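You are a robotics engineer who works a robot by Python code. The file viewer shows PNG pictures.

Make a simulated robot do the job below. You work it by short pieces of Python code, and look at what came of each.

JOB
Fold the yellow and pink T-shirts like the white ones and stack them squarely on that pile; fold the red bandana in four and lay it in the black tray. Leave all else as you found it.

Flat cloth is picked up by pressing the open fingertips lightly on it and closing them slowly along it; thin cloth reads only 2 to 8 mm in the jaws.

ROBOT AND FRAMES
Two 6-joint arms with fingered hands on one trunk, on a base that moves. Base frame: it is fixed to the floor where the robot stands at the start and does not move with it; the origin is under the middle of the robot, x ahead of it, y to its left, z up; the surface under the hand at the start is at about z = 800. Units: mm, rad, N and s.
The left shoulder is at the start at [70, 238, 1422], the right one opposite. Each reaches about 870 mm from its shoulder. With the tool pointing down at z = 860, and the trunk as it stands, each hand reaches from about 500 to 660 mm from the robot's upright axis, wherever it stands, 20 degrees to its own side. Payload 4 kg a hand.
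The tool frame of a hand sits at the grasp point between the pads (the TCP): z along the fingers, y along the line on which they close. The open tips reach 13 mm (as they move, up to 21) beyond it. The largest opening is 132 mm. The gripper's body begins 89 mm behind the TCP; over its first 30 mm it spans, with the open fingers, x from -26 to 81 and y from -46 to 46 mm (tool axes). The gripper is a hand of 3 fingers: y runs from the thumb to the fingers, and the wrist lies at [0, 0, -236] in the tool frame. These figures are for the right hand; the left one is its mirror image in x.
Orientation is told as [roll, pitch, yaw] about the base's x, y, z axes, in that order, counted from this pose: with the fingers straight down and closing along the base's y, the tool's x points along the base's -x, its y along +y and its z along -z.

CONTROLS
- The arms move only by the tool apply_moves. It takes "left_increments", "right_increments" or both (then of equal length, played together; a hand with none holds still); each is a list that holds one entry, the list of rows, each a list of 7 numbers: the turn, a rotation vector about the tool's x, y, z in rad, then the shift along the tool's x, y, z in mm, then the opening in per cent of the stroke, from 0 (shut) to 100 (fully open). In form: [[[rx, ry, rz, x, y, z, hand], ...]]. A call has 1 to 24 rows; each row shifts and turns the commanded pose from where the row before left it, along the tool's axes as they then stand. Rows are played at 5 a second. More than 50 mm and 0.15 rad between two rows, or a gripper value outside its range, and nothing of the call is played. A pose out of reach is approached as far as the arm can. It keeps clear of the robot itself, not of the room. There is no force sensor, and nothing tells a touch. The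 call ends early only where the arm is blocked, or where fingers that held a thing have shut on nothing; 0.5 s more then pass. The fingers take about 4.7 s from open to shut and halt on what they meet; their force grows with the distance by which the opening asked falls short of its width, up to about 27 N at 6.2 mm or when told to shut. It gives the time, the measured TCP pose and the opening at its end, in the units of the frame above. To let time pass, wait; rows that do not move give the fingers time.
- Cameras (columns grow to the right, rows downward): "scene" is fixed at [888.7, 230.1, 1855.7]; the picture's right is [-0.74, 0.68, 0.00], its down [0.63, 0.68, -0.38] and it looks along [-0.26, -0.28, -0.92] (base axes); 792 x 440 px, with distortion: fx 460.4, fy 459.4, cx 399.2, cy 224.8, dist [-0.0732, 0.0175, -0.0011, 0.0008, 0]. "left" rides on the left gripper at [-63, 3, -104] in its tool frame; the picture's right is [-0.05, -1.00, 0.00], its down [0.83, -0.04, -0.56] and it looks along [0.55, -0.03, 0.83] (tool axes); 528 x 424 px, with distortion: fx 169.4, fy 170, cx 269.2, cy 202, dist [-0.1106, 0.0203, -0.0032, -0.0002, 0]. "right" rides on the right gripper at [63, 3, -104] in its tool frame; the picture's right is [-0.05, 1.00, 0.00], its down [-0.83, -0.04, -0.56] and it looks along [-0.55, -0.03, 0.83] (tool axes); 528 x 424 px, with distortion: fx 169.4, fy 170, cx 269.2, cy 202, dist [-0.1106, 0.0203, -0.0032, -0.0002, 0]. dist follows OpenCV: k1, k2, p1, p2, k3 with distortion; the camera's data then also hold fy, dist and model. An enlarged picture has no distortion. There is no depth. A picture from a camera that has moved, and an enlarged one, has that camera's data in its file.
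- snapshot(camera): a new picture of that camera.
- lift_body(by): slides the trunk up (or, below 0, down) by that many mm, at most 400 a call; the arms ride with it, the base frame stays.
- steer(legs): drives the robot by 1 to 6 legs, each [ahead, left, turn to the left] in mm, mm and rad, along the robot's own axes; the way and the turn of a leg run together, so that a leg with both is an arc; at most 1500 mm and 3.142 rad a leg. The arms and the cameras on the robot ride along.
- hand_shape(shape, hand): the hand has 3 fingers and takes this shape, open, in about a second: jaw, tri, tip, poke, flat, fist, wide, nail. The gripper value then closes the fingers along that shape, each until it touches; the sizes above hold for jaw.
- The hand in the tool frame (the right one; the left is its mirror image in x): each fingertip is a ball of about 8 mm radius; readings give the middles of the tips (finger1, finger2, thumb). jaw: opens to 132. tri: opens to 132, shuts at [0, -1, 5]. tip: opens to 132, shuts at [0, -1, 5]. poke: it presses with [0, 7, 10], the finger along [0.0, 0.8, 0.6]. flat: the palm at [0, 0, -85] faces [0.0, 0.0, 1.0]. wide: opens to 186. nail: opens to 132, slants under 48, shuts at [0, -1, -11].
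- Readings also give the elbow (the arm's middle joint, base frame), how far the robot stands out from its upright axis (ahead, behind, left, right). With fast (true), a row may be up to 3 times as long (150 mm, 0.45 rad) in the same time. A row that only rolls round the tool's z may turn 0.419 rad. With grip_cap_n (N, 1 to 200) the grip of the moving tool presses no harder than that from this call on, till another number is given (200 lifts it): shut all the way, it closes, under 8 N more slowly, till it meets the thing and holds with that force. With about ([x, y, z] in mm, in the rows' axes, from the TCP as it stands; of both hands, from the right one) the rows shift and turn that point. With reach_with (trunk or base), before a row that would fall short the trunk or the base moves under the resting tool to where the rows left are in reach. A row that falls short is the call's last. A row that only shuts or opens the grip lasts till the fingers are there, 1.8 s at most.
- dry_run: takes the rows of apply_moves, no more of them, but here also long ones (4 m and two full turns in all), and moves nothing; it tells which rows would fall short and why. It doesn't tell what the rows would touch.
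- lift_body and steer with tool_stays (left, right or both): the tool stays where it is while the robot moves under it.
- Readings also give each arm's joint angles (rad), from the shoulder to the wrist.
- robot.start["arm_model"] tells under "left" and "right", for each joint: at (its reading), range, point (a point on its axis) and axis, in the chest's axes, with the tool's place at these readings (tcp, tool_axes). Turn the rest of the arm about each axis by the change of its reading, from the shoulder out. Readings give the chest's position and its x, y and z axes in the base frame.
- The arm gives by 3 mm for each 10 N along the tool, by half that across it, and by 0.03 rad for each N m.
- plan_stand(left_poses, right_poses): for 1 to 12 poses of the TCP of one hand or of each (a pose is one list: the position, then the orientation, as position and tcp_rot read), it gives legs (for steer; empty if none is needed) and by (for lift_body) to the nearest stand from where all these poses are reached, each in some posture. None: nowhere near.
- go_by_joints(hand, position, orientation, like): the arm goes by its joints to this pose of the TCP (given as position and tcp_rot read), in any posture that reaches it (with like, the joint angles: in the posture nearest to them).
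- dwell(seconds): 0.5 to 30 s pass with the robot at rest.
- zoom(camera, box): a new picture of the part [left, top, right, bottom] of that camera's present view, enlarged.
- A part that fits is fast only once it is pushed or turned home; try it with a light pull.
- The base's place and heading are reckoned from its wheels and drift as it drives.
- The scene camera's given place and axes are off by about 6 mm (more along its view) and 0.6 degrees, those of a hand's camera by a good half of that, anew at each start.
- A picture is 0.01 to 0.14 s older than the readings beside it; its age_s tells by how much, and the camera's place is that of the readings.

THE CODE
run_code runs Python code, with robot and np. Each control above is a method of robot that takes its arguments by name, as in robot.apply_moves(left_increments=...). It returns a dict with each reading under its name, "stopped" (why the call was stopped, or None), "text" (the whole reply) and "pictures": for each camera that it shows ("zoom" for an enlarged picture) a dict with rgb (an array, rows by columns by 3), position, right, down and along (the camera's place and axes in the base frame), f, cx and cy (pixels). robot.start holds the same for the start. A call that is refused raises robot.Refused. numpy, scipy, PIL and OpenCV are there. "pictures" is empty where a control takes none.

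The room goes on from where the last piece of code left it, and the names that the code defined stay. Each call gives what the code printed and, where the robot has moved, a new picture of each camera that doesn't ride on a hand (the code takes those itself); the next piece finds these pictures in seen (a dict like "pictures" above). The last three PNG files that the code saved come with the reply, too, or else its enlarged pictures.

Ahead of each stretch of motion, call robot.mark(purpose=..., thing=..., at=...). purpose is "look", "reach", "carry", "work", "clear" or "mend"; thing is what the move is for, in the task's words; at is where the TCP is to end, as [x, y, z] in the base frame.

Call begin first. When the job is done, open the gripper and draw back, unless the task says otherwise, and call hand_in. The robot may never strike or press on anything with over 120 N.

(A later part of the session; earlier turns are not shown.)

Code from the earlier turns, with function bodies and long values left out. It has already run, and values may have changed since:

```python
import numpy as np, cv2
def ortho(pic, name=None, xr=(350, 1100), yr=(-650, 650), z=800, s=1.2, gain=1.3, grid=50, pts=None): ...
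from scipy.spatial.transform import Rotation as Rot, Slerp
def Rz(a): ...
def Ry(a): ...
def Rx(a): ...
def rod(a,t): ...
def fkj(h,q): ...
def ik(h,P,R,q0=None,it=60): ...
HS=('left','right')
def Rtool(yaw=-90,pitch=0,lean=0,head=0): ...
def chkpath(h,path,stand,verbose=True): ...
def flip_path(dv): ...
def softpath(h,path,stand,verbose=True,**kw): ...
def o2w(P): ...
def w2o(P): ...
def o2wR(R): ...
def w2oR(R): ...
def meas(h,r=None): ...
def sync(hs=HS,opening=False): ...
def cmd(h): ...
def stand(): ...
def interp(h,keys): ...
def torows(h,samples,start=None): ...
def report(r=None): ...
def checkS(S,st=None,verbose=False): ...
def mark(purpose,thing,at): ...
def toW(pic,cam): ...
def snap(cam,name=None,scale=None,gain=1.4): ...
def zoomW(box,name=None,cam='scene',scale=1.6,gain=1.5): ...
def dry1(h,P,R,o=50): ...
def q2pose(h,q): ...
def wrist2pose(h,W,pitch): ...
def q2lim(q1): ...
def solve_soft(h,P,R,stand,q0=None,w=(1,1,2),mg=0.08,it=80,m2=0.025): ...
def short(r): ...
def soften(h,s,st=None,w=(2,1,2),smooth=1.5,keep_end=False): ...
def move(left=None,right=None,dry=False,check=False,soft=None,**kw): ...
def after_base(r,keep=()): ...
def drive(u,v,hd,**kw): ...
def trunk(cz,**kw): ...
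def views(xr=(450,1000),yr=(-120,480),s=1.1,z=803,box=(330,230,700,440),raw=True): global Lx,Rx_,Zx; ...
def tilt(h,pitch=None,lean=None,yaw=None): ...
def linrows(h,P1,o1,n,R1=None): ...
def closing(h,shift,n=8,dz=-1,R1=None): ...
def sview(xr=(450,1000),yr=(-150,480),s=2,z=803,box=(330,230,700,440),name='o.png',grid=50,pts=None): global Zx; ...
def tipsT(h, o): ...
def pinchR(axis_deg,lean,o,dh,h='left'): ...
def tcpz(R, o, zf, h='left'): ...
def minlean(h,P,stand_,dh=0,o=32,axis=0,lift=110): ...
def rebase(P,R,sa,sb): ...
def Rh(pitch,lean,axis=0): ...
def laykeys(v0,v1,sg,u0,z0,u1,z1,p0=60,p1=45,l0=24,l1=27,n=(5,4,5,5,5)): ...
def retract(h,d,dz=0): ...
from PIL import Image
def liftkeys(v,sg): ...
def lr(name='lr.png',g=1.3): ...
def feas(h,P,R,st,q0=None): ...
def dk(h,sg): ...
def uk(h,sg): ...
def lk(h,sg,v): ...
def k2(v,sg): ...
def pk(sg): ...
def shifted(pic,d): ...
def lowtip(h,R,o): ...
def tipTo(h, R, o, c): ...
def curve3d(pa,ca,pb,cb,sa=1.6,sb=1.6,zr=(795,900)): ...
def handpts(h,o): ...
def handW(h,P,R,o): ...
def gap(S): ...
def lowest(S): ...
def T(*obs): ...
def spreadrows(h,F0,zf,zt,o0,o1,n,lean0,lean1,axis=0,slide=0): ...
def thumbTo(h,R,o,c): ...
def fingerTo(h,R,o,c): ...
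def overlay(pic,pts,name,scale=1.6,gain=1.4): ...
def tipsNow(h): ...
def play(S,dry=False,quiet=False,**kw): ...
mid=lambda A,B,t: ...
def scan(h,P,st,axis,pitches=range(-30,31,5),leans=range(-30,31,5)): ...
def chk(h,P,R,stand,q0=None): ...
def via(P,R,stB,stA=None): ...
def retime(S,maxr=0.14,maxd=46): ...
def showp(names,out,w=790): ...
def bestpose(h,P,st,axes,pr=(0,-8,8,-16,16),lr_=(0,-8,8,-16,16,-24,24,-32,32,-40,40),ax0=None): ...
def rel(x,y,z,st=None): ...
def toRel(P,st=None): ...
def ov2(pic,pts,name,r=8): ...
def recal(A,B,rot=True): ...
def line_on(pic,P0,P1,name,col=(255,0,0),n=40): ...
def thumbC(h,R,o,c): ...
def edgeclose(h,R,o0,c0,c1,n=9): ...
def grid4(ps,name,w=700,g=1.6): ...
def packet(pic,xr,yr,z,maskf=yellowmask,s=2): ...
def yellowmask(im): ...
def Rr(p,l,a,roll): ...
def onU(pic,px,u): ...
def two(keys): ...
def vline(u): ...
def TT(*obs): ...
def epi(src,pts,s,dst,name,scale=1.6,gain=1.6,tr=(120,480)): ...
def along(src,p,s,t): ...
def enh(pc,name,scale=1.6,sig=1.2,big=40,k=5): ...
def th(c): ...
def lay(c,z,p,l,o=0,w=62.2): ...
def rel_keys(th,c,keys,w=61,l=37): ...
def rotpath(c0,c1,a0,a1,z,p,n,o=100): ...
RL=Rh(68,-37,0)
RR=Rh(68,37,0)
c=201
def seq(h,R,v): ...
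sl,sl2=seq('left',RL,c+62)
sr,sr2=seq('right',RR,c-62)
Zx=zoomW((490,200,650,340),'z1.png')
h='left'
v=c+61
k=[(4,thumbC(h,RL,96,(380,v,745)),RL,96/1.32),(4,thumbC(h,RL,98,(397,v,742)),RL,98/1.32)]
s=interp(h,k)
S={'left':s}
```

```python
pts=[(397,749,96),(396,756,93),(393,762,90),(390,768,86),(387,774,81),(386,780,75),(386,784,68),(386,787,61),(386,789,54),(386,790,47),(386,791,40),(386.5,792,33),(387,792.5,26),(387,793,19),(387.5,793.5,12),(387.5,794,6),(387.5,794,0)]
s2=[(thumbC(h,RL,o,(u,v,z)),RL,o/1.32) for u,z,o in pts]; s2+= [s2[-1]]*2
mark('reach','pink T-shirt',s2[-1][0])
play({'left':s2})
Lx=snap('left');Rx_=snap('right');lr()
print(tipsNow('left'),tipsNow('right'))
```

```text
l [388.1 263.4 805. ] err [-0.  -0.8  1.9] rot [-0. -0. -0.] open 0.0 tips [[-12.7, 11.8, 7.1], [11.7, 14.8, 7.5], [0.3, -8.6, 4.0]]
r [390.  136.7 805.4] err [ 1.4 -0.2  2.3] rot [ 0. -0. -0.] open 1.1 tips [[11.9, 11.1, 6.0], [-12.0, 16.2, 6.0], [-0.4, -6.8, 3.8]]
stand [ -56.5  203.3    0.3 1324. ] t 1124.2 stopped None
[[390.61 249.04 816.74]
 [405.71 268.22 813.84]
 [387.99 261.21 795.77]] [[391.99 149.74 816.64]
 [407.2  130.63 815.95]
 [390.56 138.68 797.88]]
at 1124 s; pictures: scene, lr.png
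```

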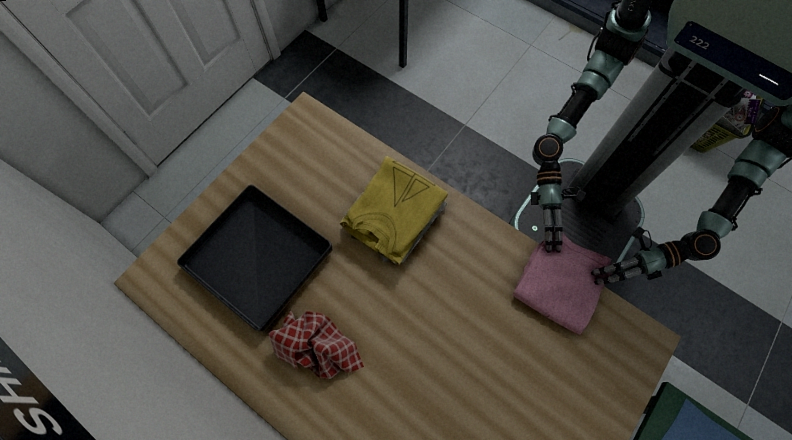

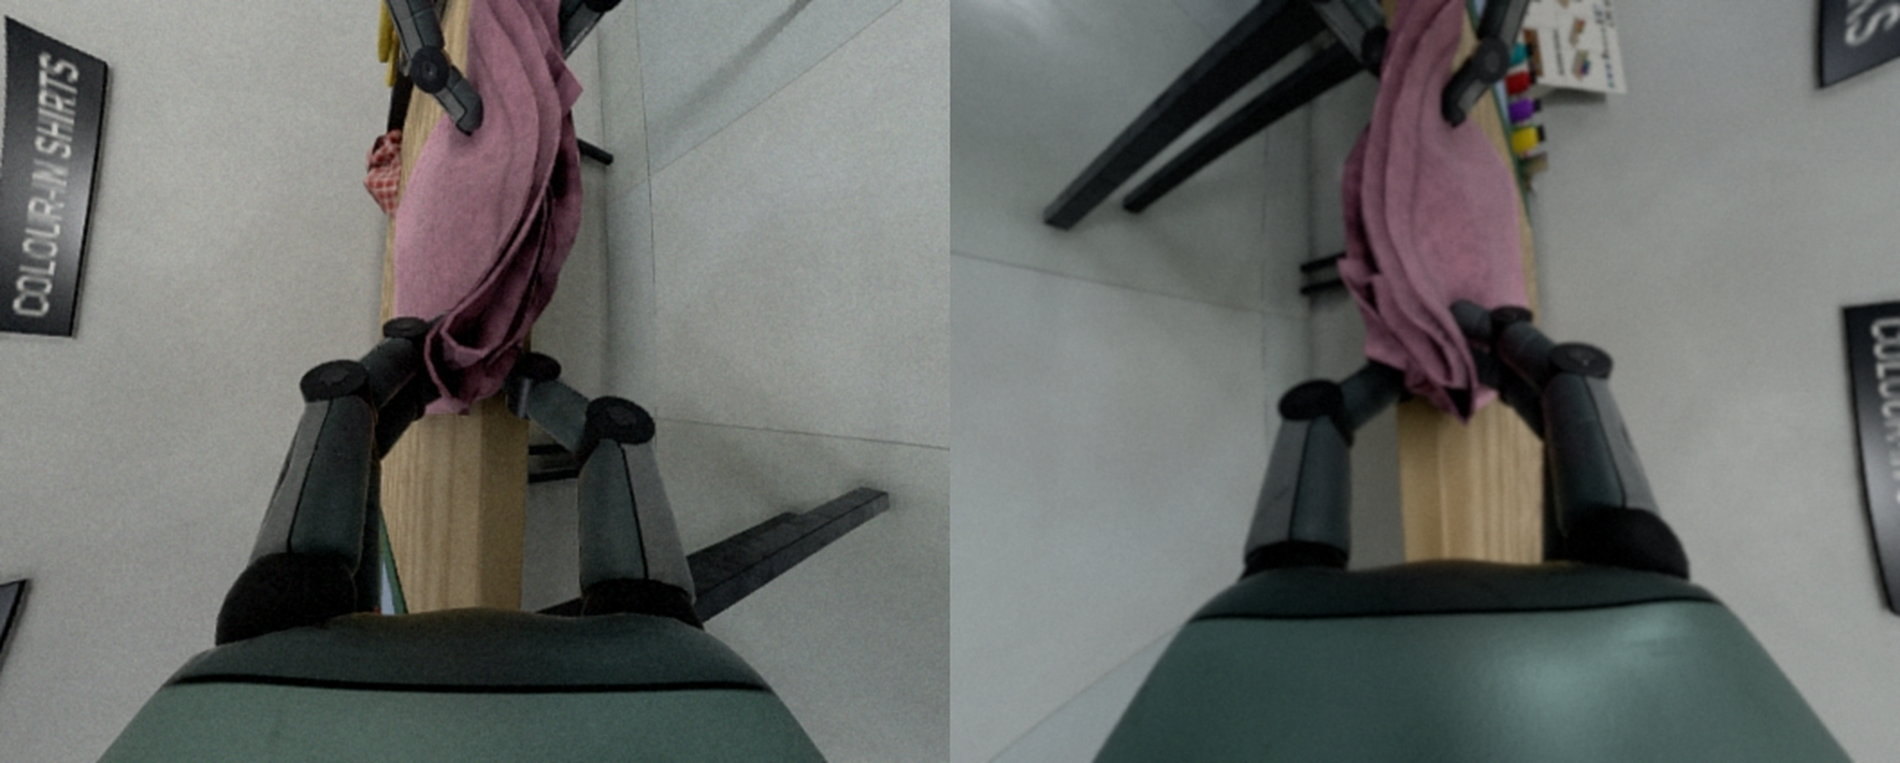

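```python
mark('carry','pink T-shirt',(595,-160,890))
trunk(1400)
Lx=snap('left');Rx_=snap('right');lr()
Zx=zoomW((490,180,670,340),'z1.png')
```

```text
l [389.5 263.7 877.4] err [0. 0. 0.] rot [0. 0. 0.] open 0.0 tips [[-12.7, 11.8, 7.1], [11.6, 13.4, 5.6], [0.5, -9.2, 3.5]]
r [391.1 136.9 877.6] err [0. 0. 0.] rot [0. 0. 0.] open 0.0 tips [[11.4, 11.3, 7.1], [-12.1, 13.7, 6.0], [0.2, -8.1, 3.9]]
stand [ -56.5  203.3    0.3 1399.9] t 1126.0 stopped None
at 1127 s; pictures: scene, lr.png, z1.png
```

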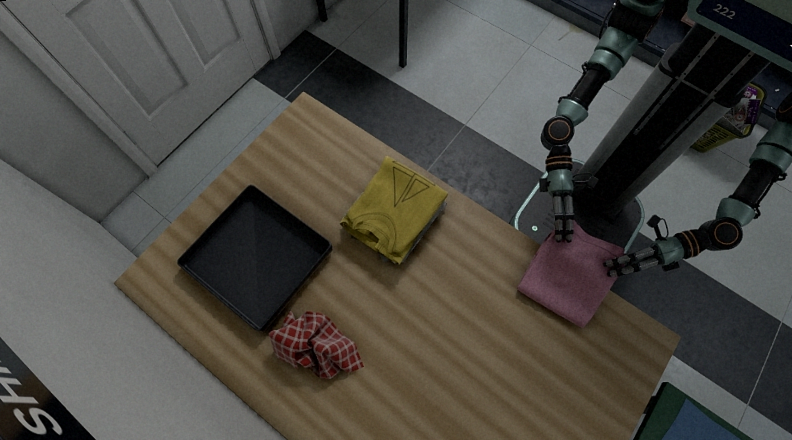

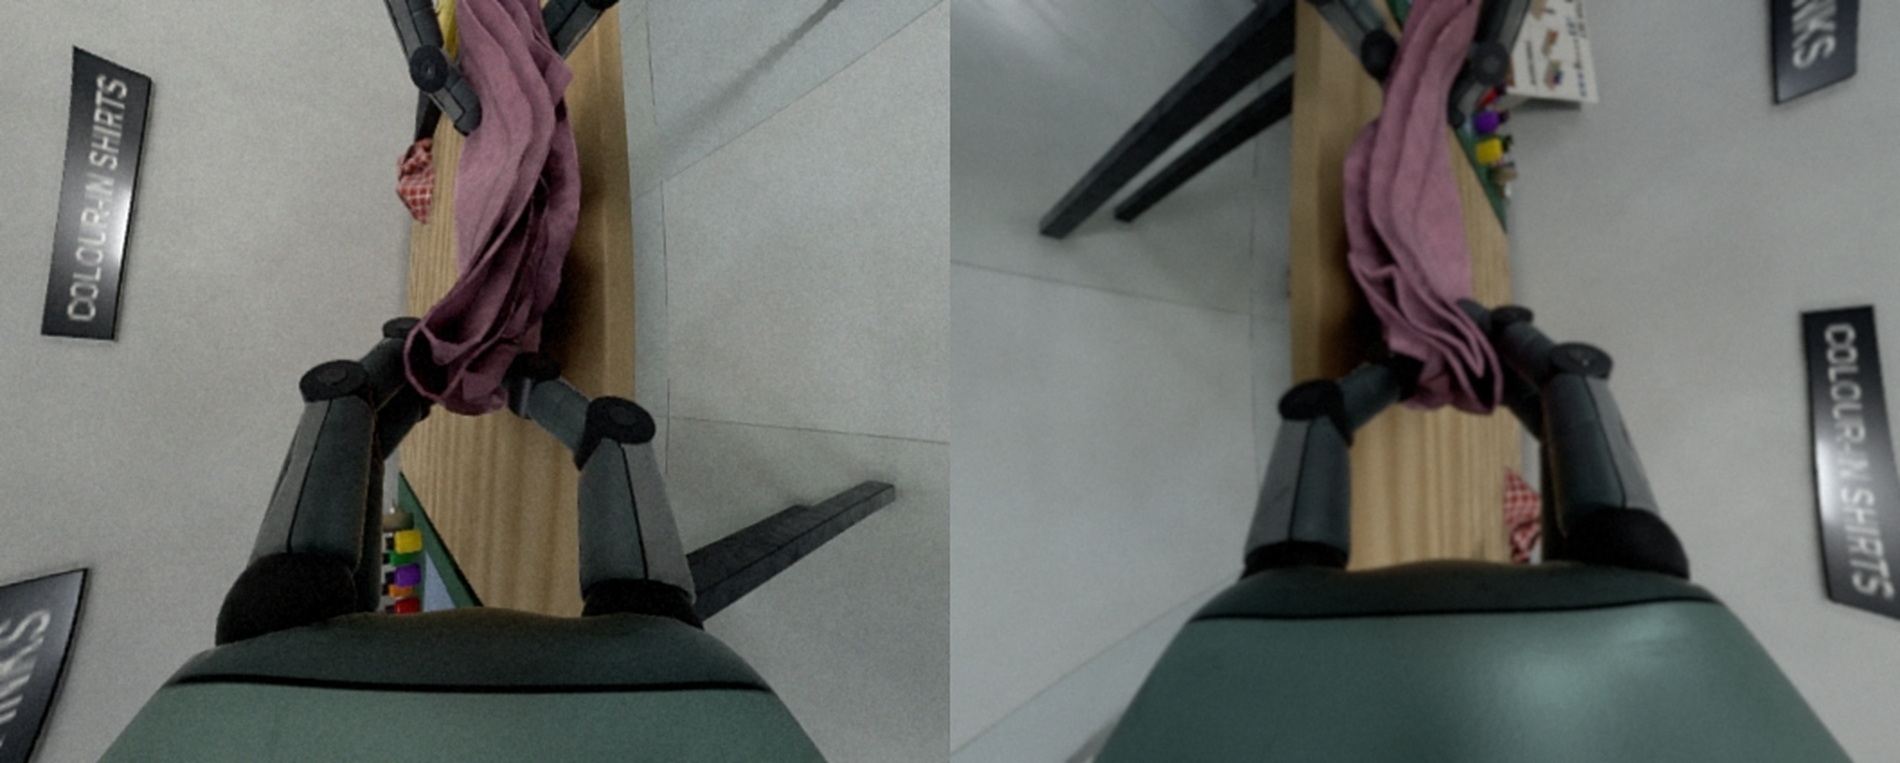

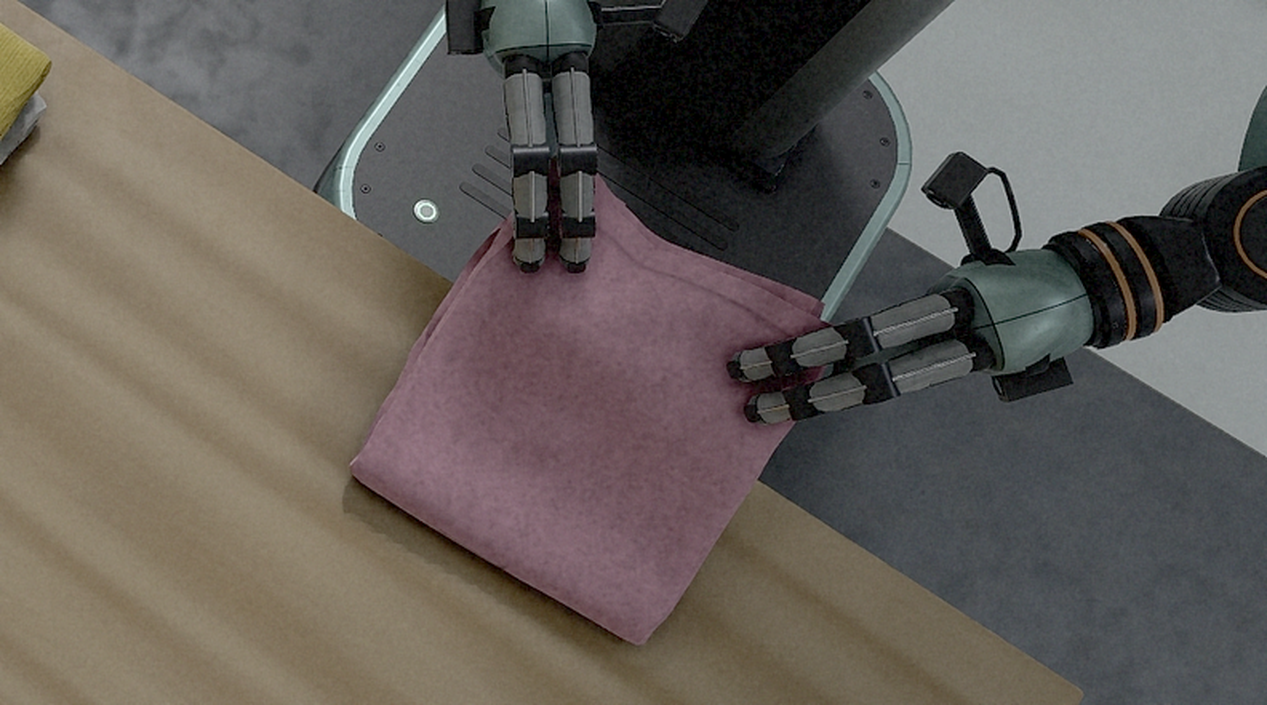

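```python
hd=0
def lay(c,z,p,l,o=0,w=63.6):
    c=np.array(c,float); e=np.array([-np.sin(np.radians(hd)),np.cos(np.radians(hd))])
    return {h:(np.append(c+s*w*e,z),Rh(p,-s*l,hd),o) for h,s in (('left',1),('right',-1))}
K=two([(5,lay((412,200.3),955,36,37)),(5,lay((425,200.3),1015,14,38))])
S=move(**K,soft=True,check=True); print(gap(S)); play(S)
Lx=snap('left');Rx_=snap('right');lr()
Zx=zoomW((500,160,700,330),'z1.png')
```

```text
left rows 10 max step 19.1 0.133 max dq 0.32 margin (np.float64(0.03), 2, [-0.3, -0.13, 0.0, 1.82, 0.8, -0.92, -0.7])
right rows 10 max step 18.9 0.132 max dq 0.32 margin (np.float64(0.05), 5, [-0.12, -0.11, 0.0, 1.94, 0.57, -1.37, -0.2])
[86, 86, 86, 86, 86, 86, 86, 86, 86, 86]
l [ 424.7  263.5 1016.3] err [-0.3 -0.4  1.3] rot [ 0. -0.  0.] open 0.0 tips [[-12.7, 11.8, 7.1], [12.2, 12.2, 6.0], [-0.5, -9.2, 4.9]]
r [ 423.7  135.7 1015.9] err [-1.3 -1.   0.9] rot [-0. -0. -0.] open 0.3 tips [[11.4, 11.3, 7.1], [-12.1, 12.7, 4.9], [0.7, -7.9, 5.2]]
stand [ -56.5  203.3    0.3 1399.8] t 1131.9 stopped None
at 1132 s; pictures: scene, lr.png, z1.png
```

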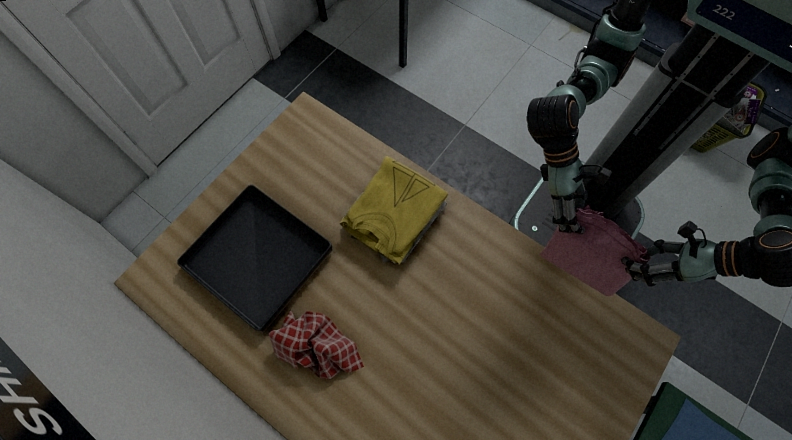

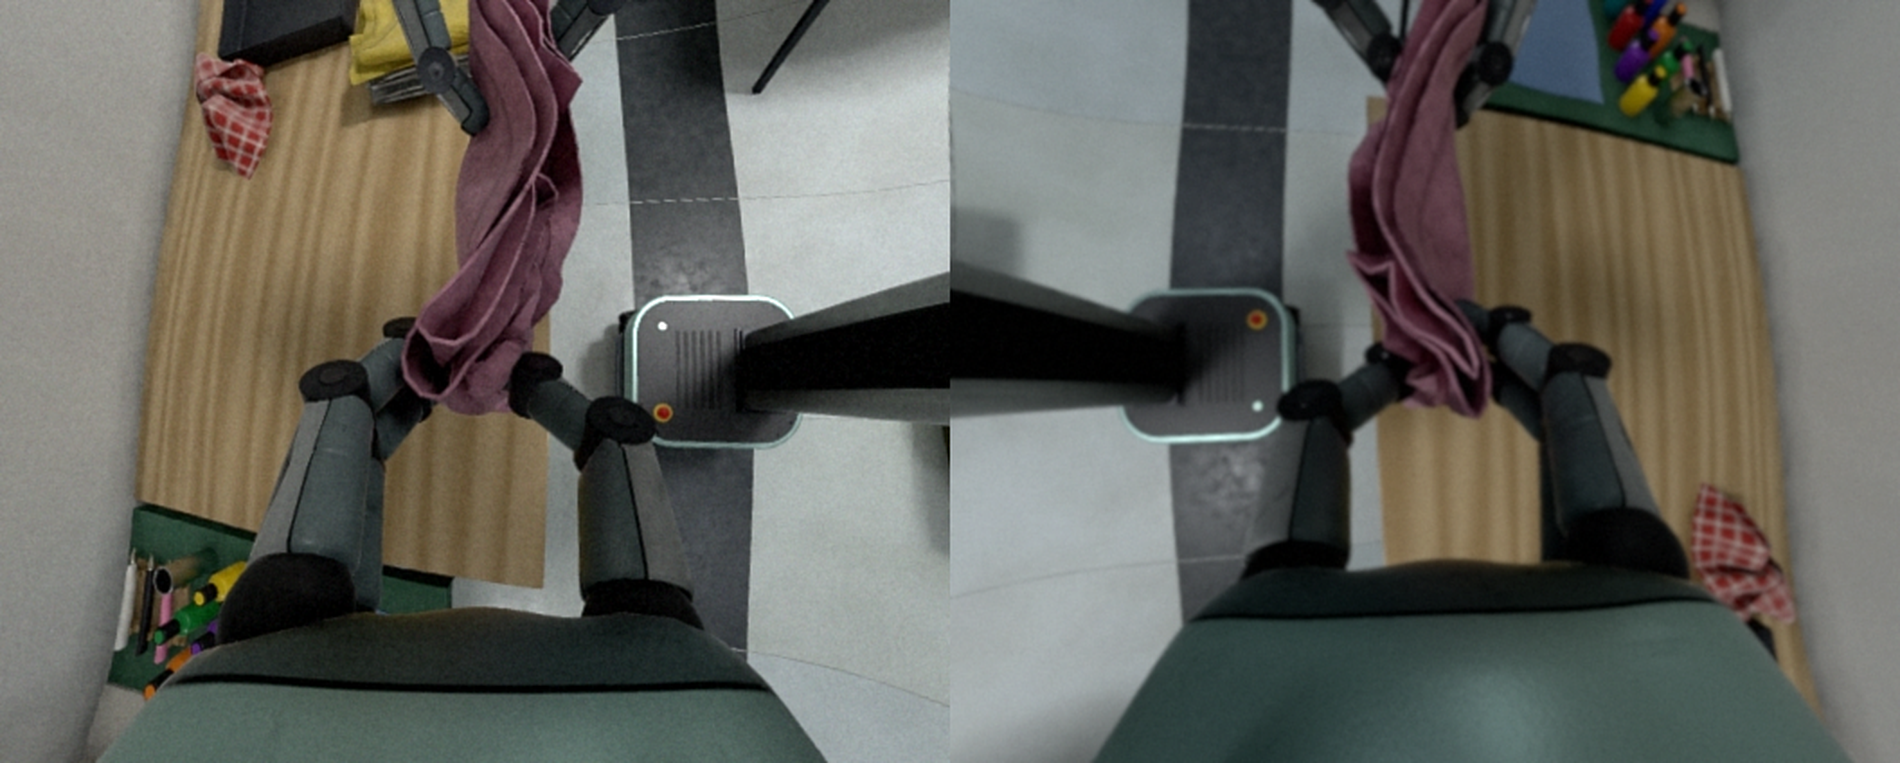

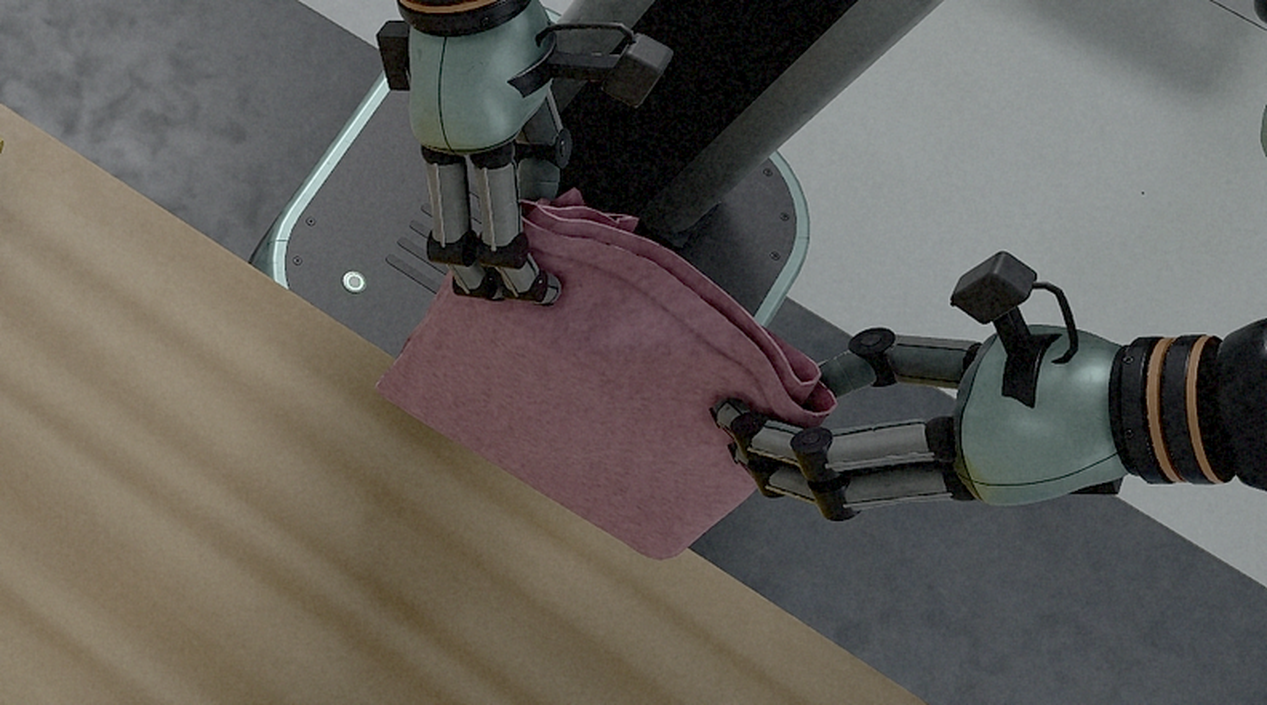

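```python
Zp=zoomW((320,140,470,280),'z1.png',gain=1.6)
a=ortho(Zp,'a.png',xr=(400,700),yr=(-360,-90),z=852,s=3.5,gain=1.6)
print(onU(Zp,[[100,100]],430))
Zh=zoomW((500,160,700,330),None)
print(np.round(onU(Zh,[[378,388],[660,558]],432)))
```

```text
[[ 430.   -845.76  281.42]]
[[432. 122. 824.]
 [432. 298. 840.]]
at 1132 s; pictures: z1.png, a.png
```

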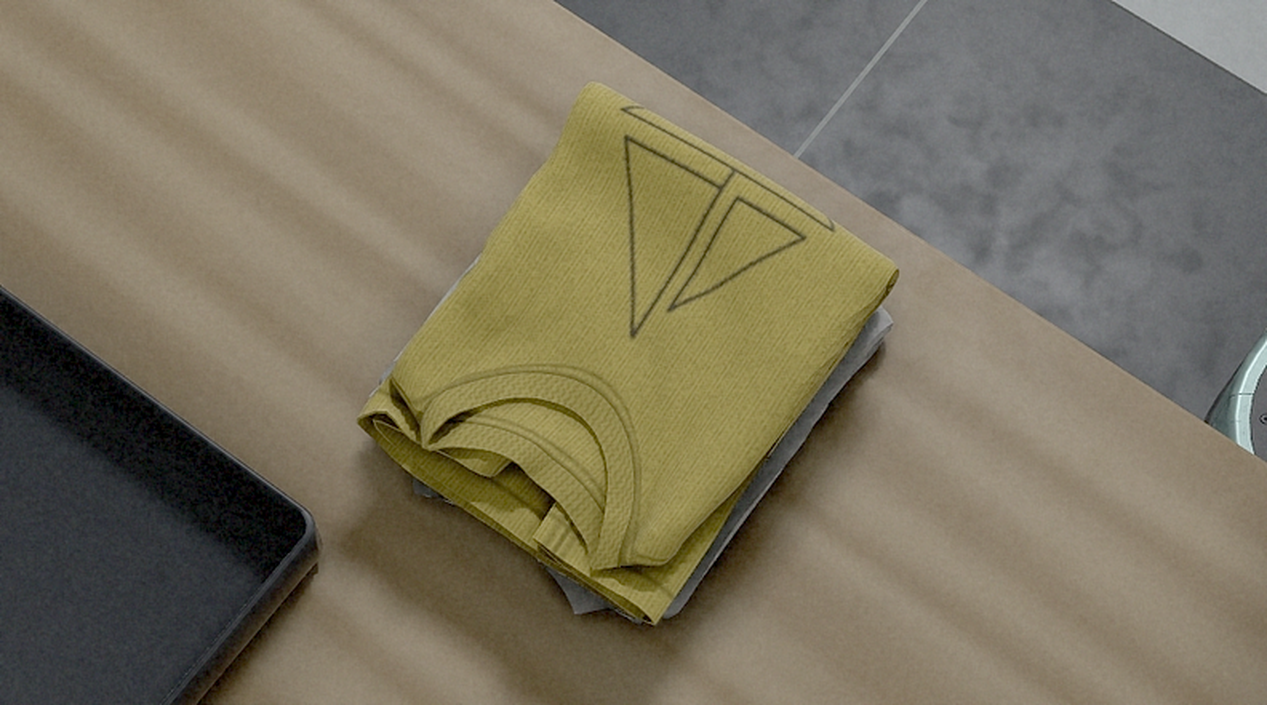

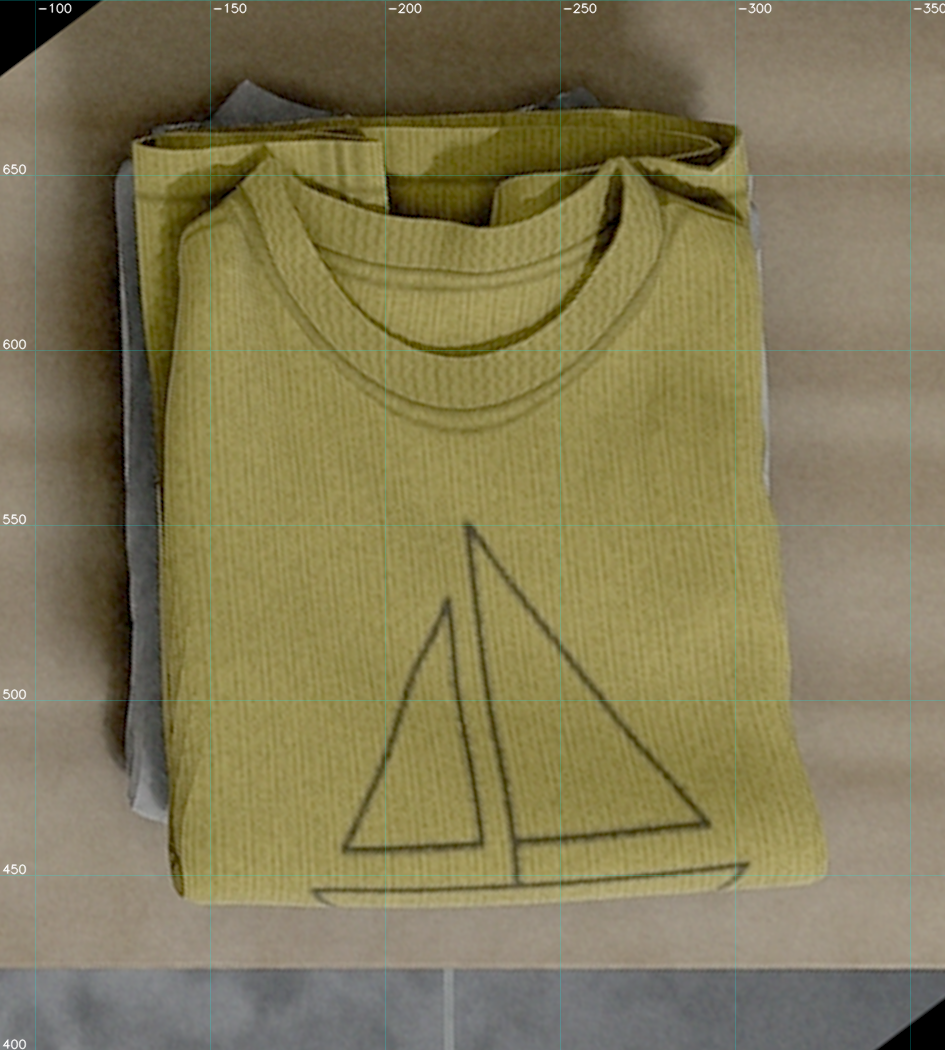

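```python
trunk(1420)
K=two([(5,lay((350,201),1040,8,40)),(6,lay((236,202),1042,2,42))])
S=move(**K,soft=True,check=True); print(gap(S)); play(S)
drive(150,-236,2)
Zx=zoomW((330,80,510,270),None); overlay(Zx,list(tipsNow('left'))+list(tipsNow('right')),'z1.png')
Lx=snap('left');Rx_=snap('right');lr()
```

```text
l [ 424.3  263.7 1035.6] err [0. 0. 0.] rot [0. 0. 0.] open 0.0 tips [[-12.7, 11.8, 7.1], [12.2, 12.2, 6.0], [-0.5, -9.2, 4.9]]
r [ 424.1  136.7 1035.5] err [0. 0. 0.] rot [0. 0. 0.] open 0.3 tips [[11.4, 11.3, 7.1], [-12.1, 12.7, 4.9], [0.7, -7.9, 5.2]]
stand [ -56.5  203.3    0.3 1420.2] t 1133.4 stopped None
left rows 11 max step 23.4 0.026 max dq 0.06 margin (np.float64(0.03), 0, [0.1, -0.13, 0.0, 1.91, 0.57, -1.76, 0.1])
right rows 11 max step 23.4 0.027 max dq 0.06 margin (np.float64(0.06), 10, [-0.36, -0.1, 0.0, 2.36, 0.69, -1.91, 0.22])
[86, 86, 86, 86, 86, 87, 87, 87, 87, 87, 87]
l [ 236.5  266.2 1042.3] err [0.5 0.6 0.3] rot [ 0.   -0.01 -0.  ] open 0.0 tips [[-12.7, 11.8, 7.1], [12.2, 12.2, 6.0], [-0.5, -9.2, 4.9]]
r [ 235.6  138.9 1042.2] err [-0.4  0.5  0.2] rot [ 0.   -0.01 -0.  ] open 0.3 tips [[11.8, 10.7, 6.6], [-12.1, 12.7, 4.9], [0.7, -7.9, 5.2]]
stand [ -56.5  203.3    0.3 1420.2] t 1136.2 stopped None
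l [ 439.5 -166.6 1042.6] err [0. 0. 0.] rot [0. 0. 0.] open 0.0 tips [[-12.7, 11.8, 7.1], [12.2, 12.2, 6.0], [-0.5, -9.2, 4.9]]
r [ 443.1 -293.7 1042.5] err [0. 0. 0.] rot [0. 0. 0.] open 0.3 tips [[12.2, 10.1, 6.0], [-12.1, 12.7, 4.9], [0.0, -9.0, 5.1]]
stand [ 154.4 -243.     2.1 1420.2] t 1139.3 stopped None
at 1140 s; pictures: scene, z1.png, lr.png
```

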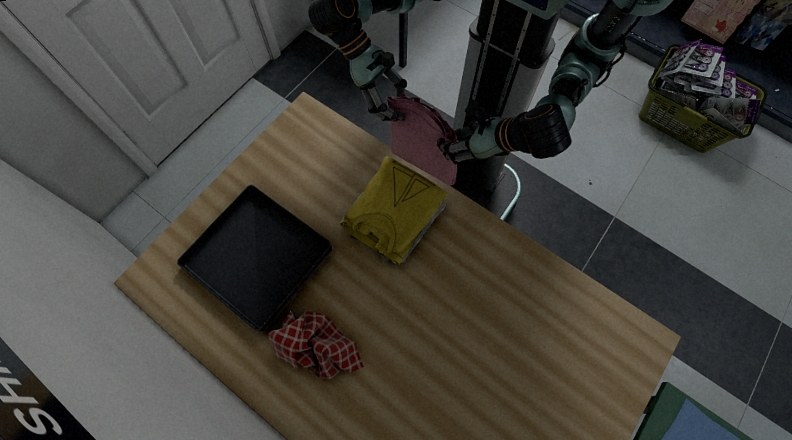

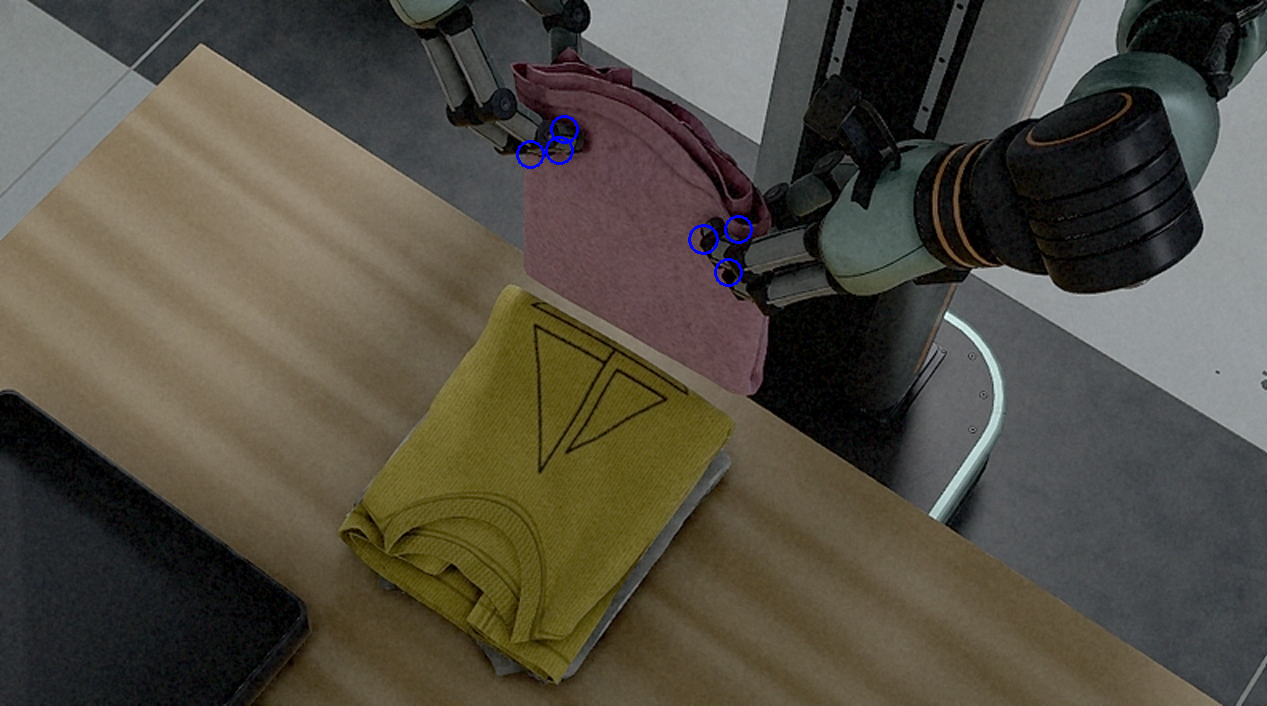

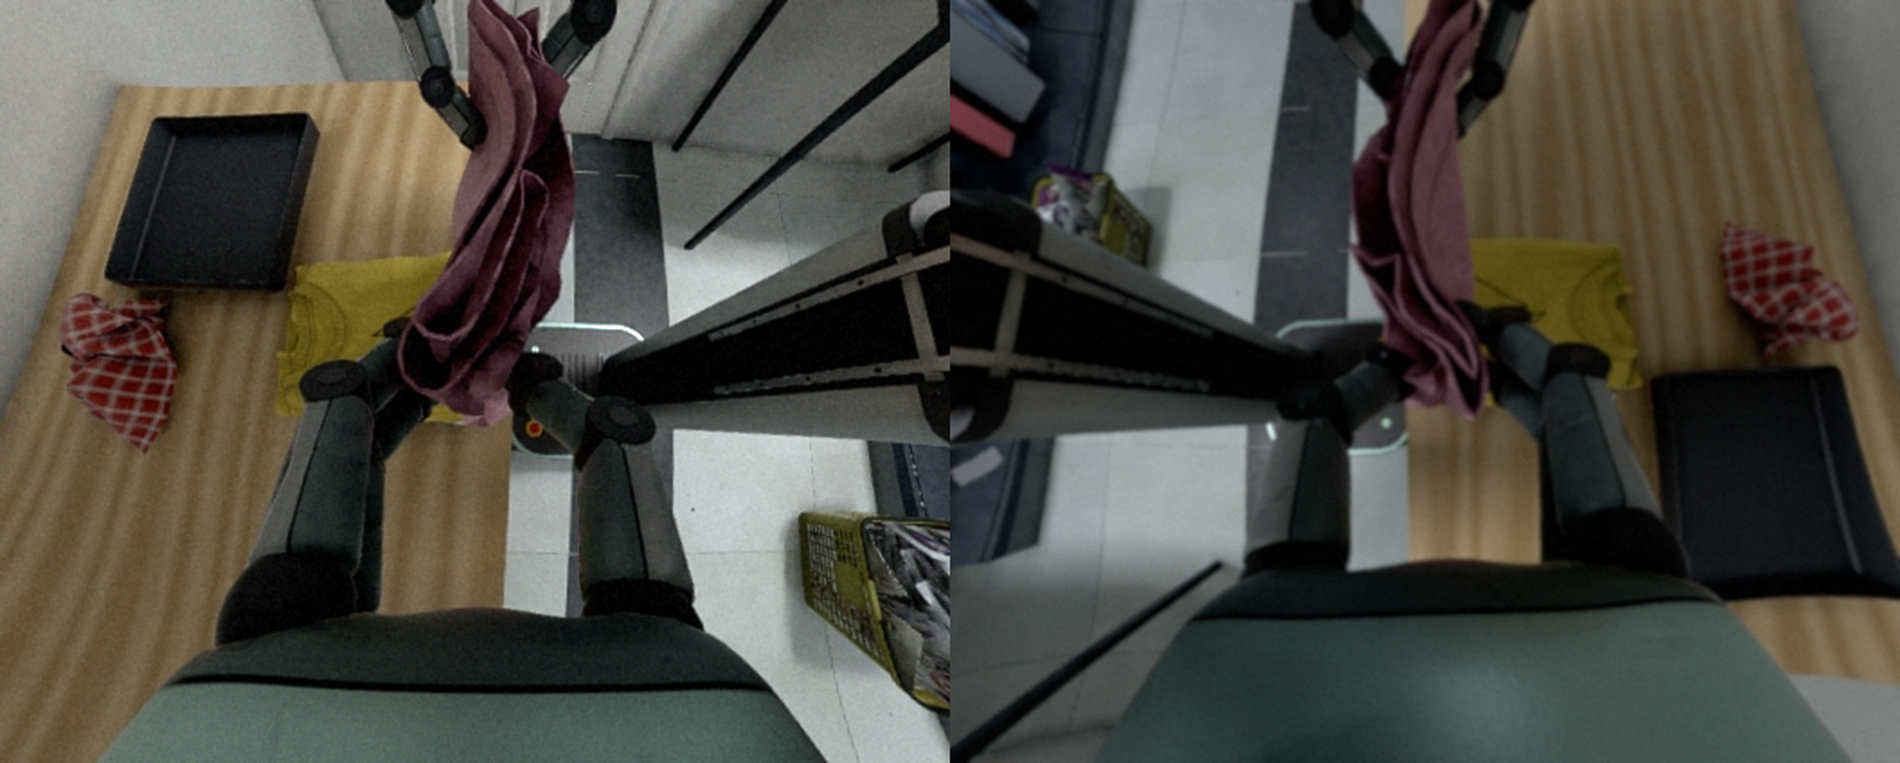

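```python
for u in (436,446): print(np.round(onU(Zx,[[526,272],[640,335],[752,392]],u)))
ims=[ortho(p,None,xr=(380,760),yr=(-400,-60),z=850,s=1.8,gain=1.6) for p in (Zx,Lx,Rx_)]
Image.fromarray(np.hstack(ims)).save('a.png')
Zf=zoomW((380,120,480,210),'z2.png',gain=1.7)
```

```text
[[ 436. -321.  854.]
 [ 436. -225.  868.]
 [ 436. -138.  888.]]
[[ 446. -313.  875.]
 [ 446. -219.  889.]
 [ 446. -133.  908.]]
at 1140 s; pictures: a.png, z2.png
```

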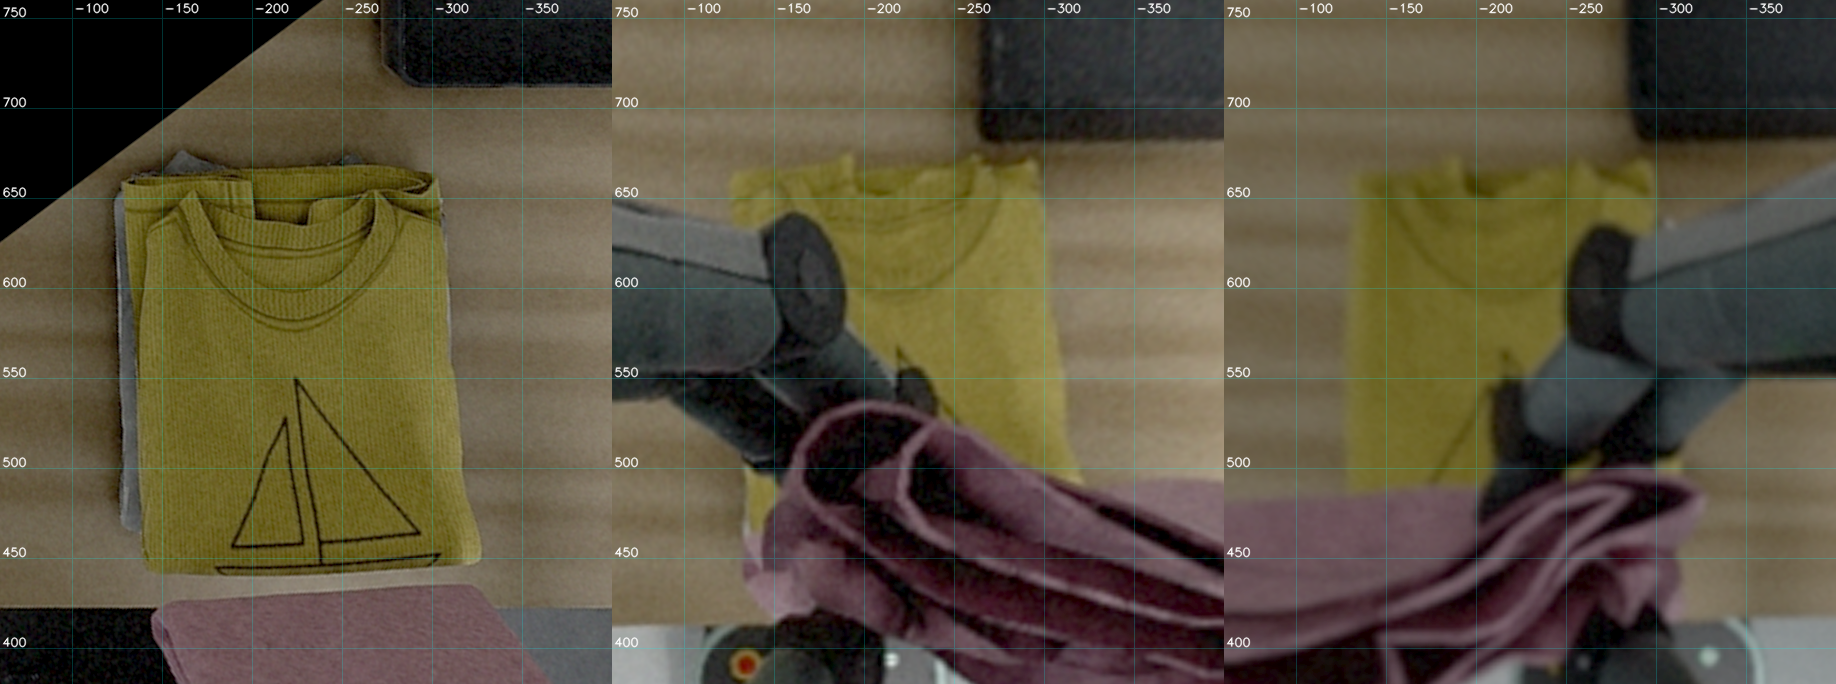

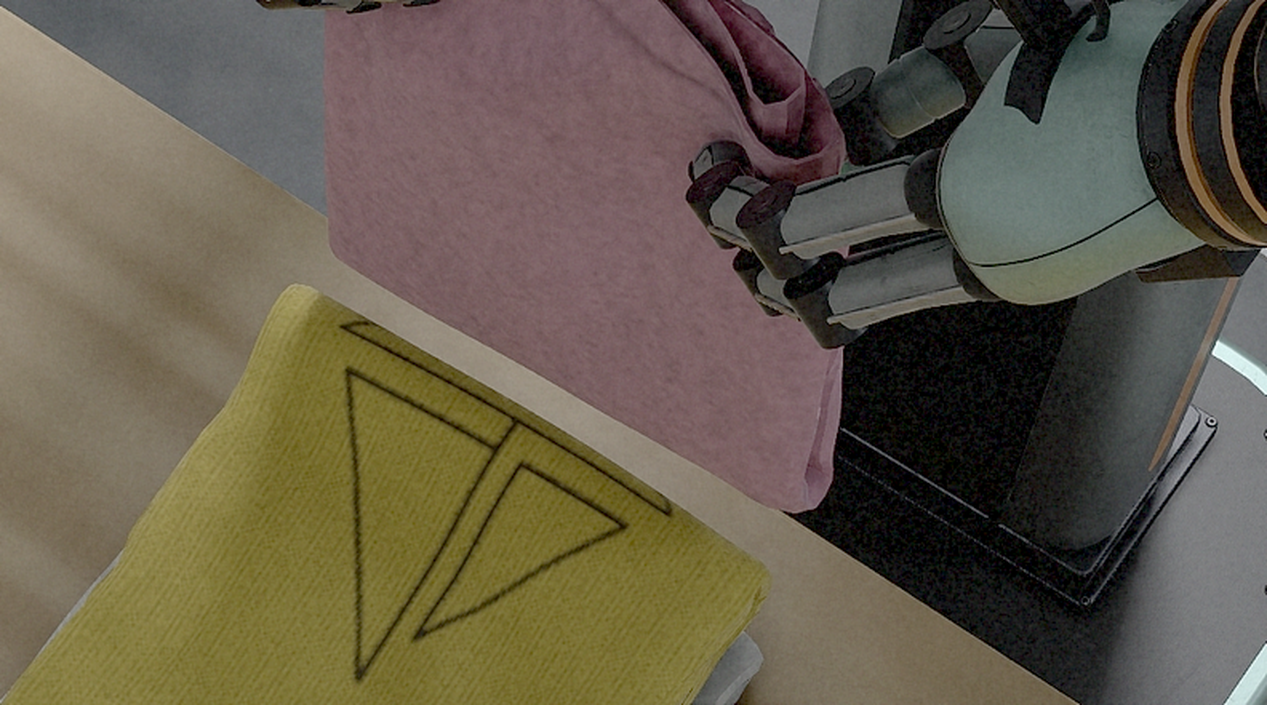

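```python
recal([[0,0]],[[-5,0]],rot=False)
hd=2.0
def layT(c,z,p,l,th,tilt=5.3,o=0,w=63.6):
    a=np.radians(hd); f=np.array([np.cos(a),np.sin(a),0]); e=np.array([-np.sin(a),np.cos(a),0]); t=np.radians(th)
    nrm=np.cos(t)*f-np.sin(t)*np.array([0,0,1.])
    Q=Rot.from_rotvec(-np.radians(tilt)*nrm).as_matrix(); Qh=Rot.from_rotvec(-np.radians(tilt*0.5)*nrm).as_matrix()
    C=np.array([c[0],c[1],z],float)
    return {h:(C+Q@(s*w*e),Qh@Rh(p,-s*l,hd),o) for h,s in (('left',1),('right',-1))}
print(cmd('left')[0],cmd('right')[0])
k0=layT((441,-224),1028,0,44,0); print(k0['left'][0],k0['right'][0])
keys=[(4,layT((478,-222),1006,-2,44,10)),(4,layT((535,-220),970,-12,43,35)),(4,layT((574,-218.5),940,-24,41,55)),(4,layT((595,-218),898,-40,38,75))]
print([[bool(feas(h,k[h][0],k[h][1],stand())) for h in HS] for n,k in [(0,k0)]+keys])
S=move(**two([(4,k0)]),soft=True,check=True); print(gap(S)); play(S)
Zx=zoomW((330,80,510,270),None); overlay(Zx,list(tipsNow('left'))+list(tipsNow('right')),'z1.png')
```

```text
recal 0.0 [-5.  0.] res [[0.0, 0.0]]
[ 434.47 -166.56 1042.6 ] [ 438.09 -293.68 1042.5 ]
[ 438.79 -160.71 1022.13] [ 443.21 -287.29 1033.87]
[[True, False], [True, False], [True, True], [True, True], [True, False]]
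left rows 4 max step 6.8 0.022 max dq 0.05 margin (np.float64(0.11), 0, [-0.37, -0.05, 0.0, 2.34, 0.76, -1.86, 0.24])
right rows 4 max step 3.7 0.022 max dq 0.02 margin (np.float64(0.03), 2, [-0.35, -0.13, 0.0, 2.32, 0.69, -1.91, 0.21])
[87, 87, 87, 87]
l [ 439.2 -162.1 1022.6] err [ 0.4 -1.4  0.5] rot [0. 0. 0.] open 0.0 tips [[-12.7, 11.8, 7.1], [12.2, 12.2, 6.0], [-0.5, -9.2, 4.9]]
r [ 444.7 -289.4 1033.4] err [ 1.4 -2.1 -0.5] rot [ 0.  0. -0.] open 0.3 tips [[12.2, 10.1, 6.0], [-11.2, 12.2, 5.3], [0.0, -9.0, 5.1]]
stand [ 149.6 -243.2    2.1 1420.2] t 1141.7 stopped None
at 1142 s; pictures: scene, z1.png
```

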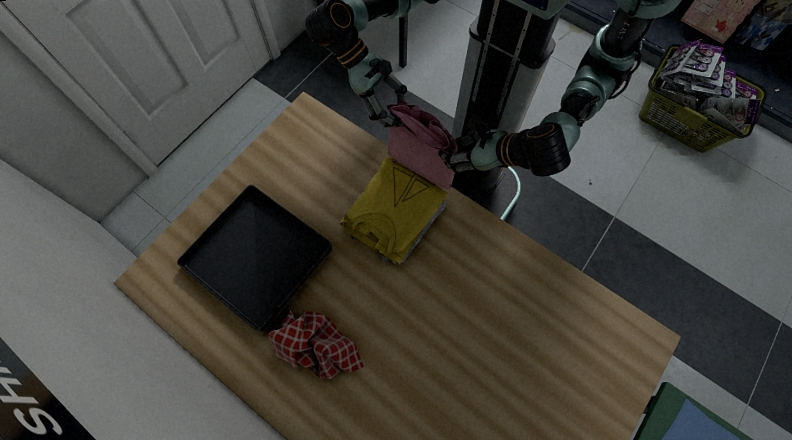

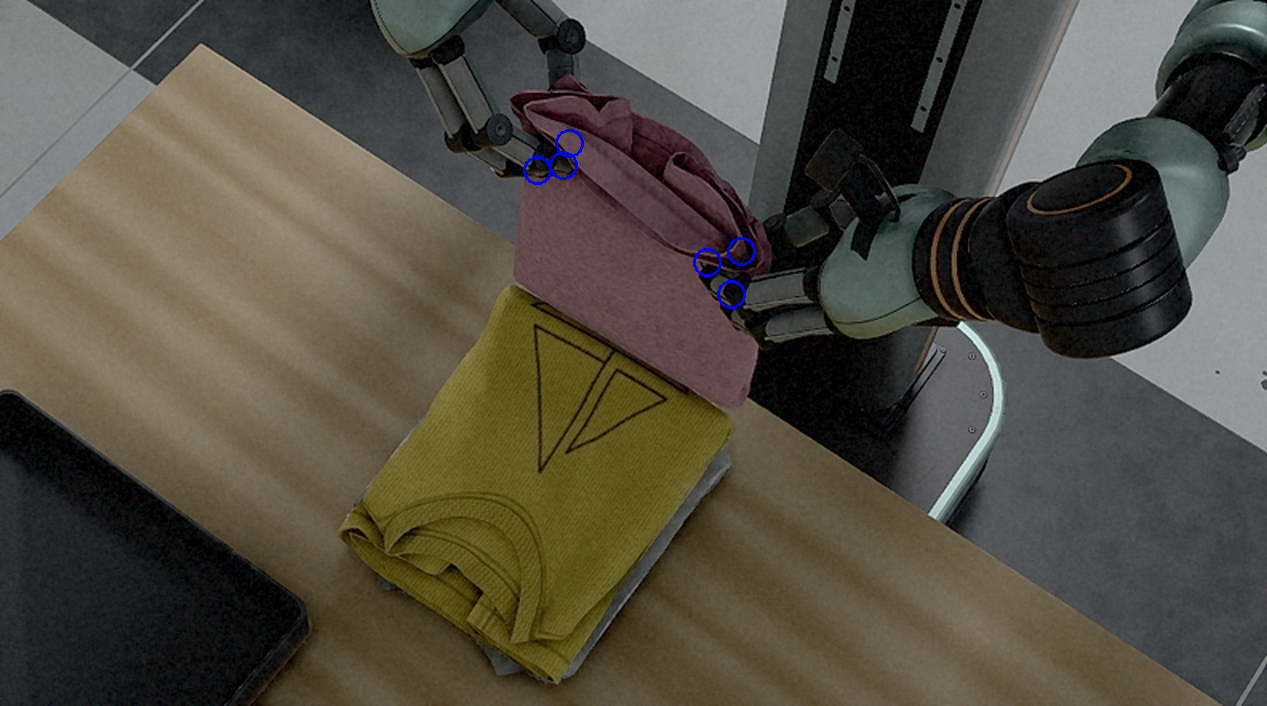

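```python
Zf=zoomW((375,85,485,200),'z2.png',gain=1.8)
Lx=snap('left');Rx_=snap('right');lr()
for u in (440,446): print(np.round(onU(Zx,[[514,280],[630,345],[740,406]],u)))
```

```text
[[ 440. -329.  841.]
 [ 440. -230.  855.]
 [ 440. -142.  869.]]
[[ 446. -324.  854.]
 [ 446. -226.  868.]
 [ 446. -139.  881.]]
at 1142 s; pictures: z2.png, lr.png
```

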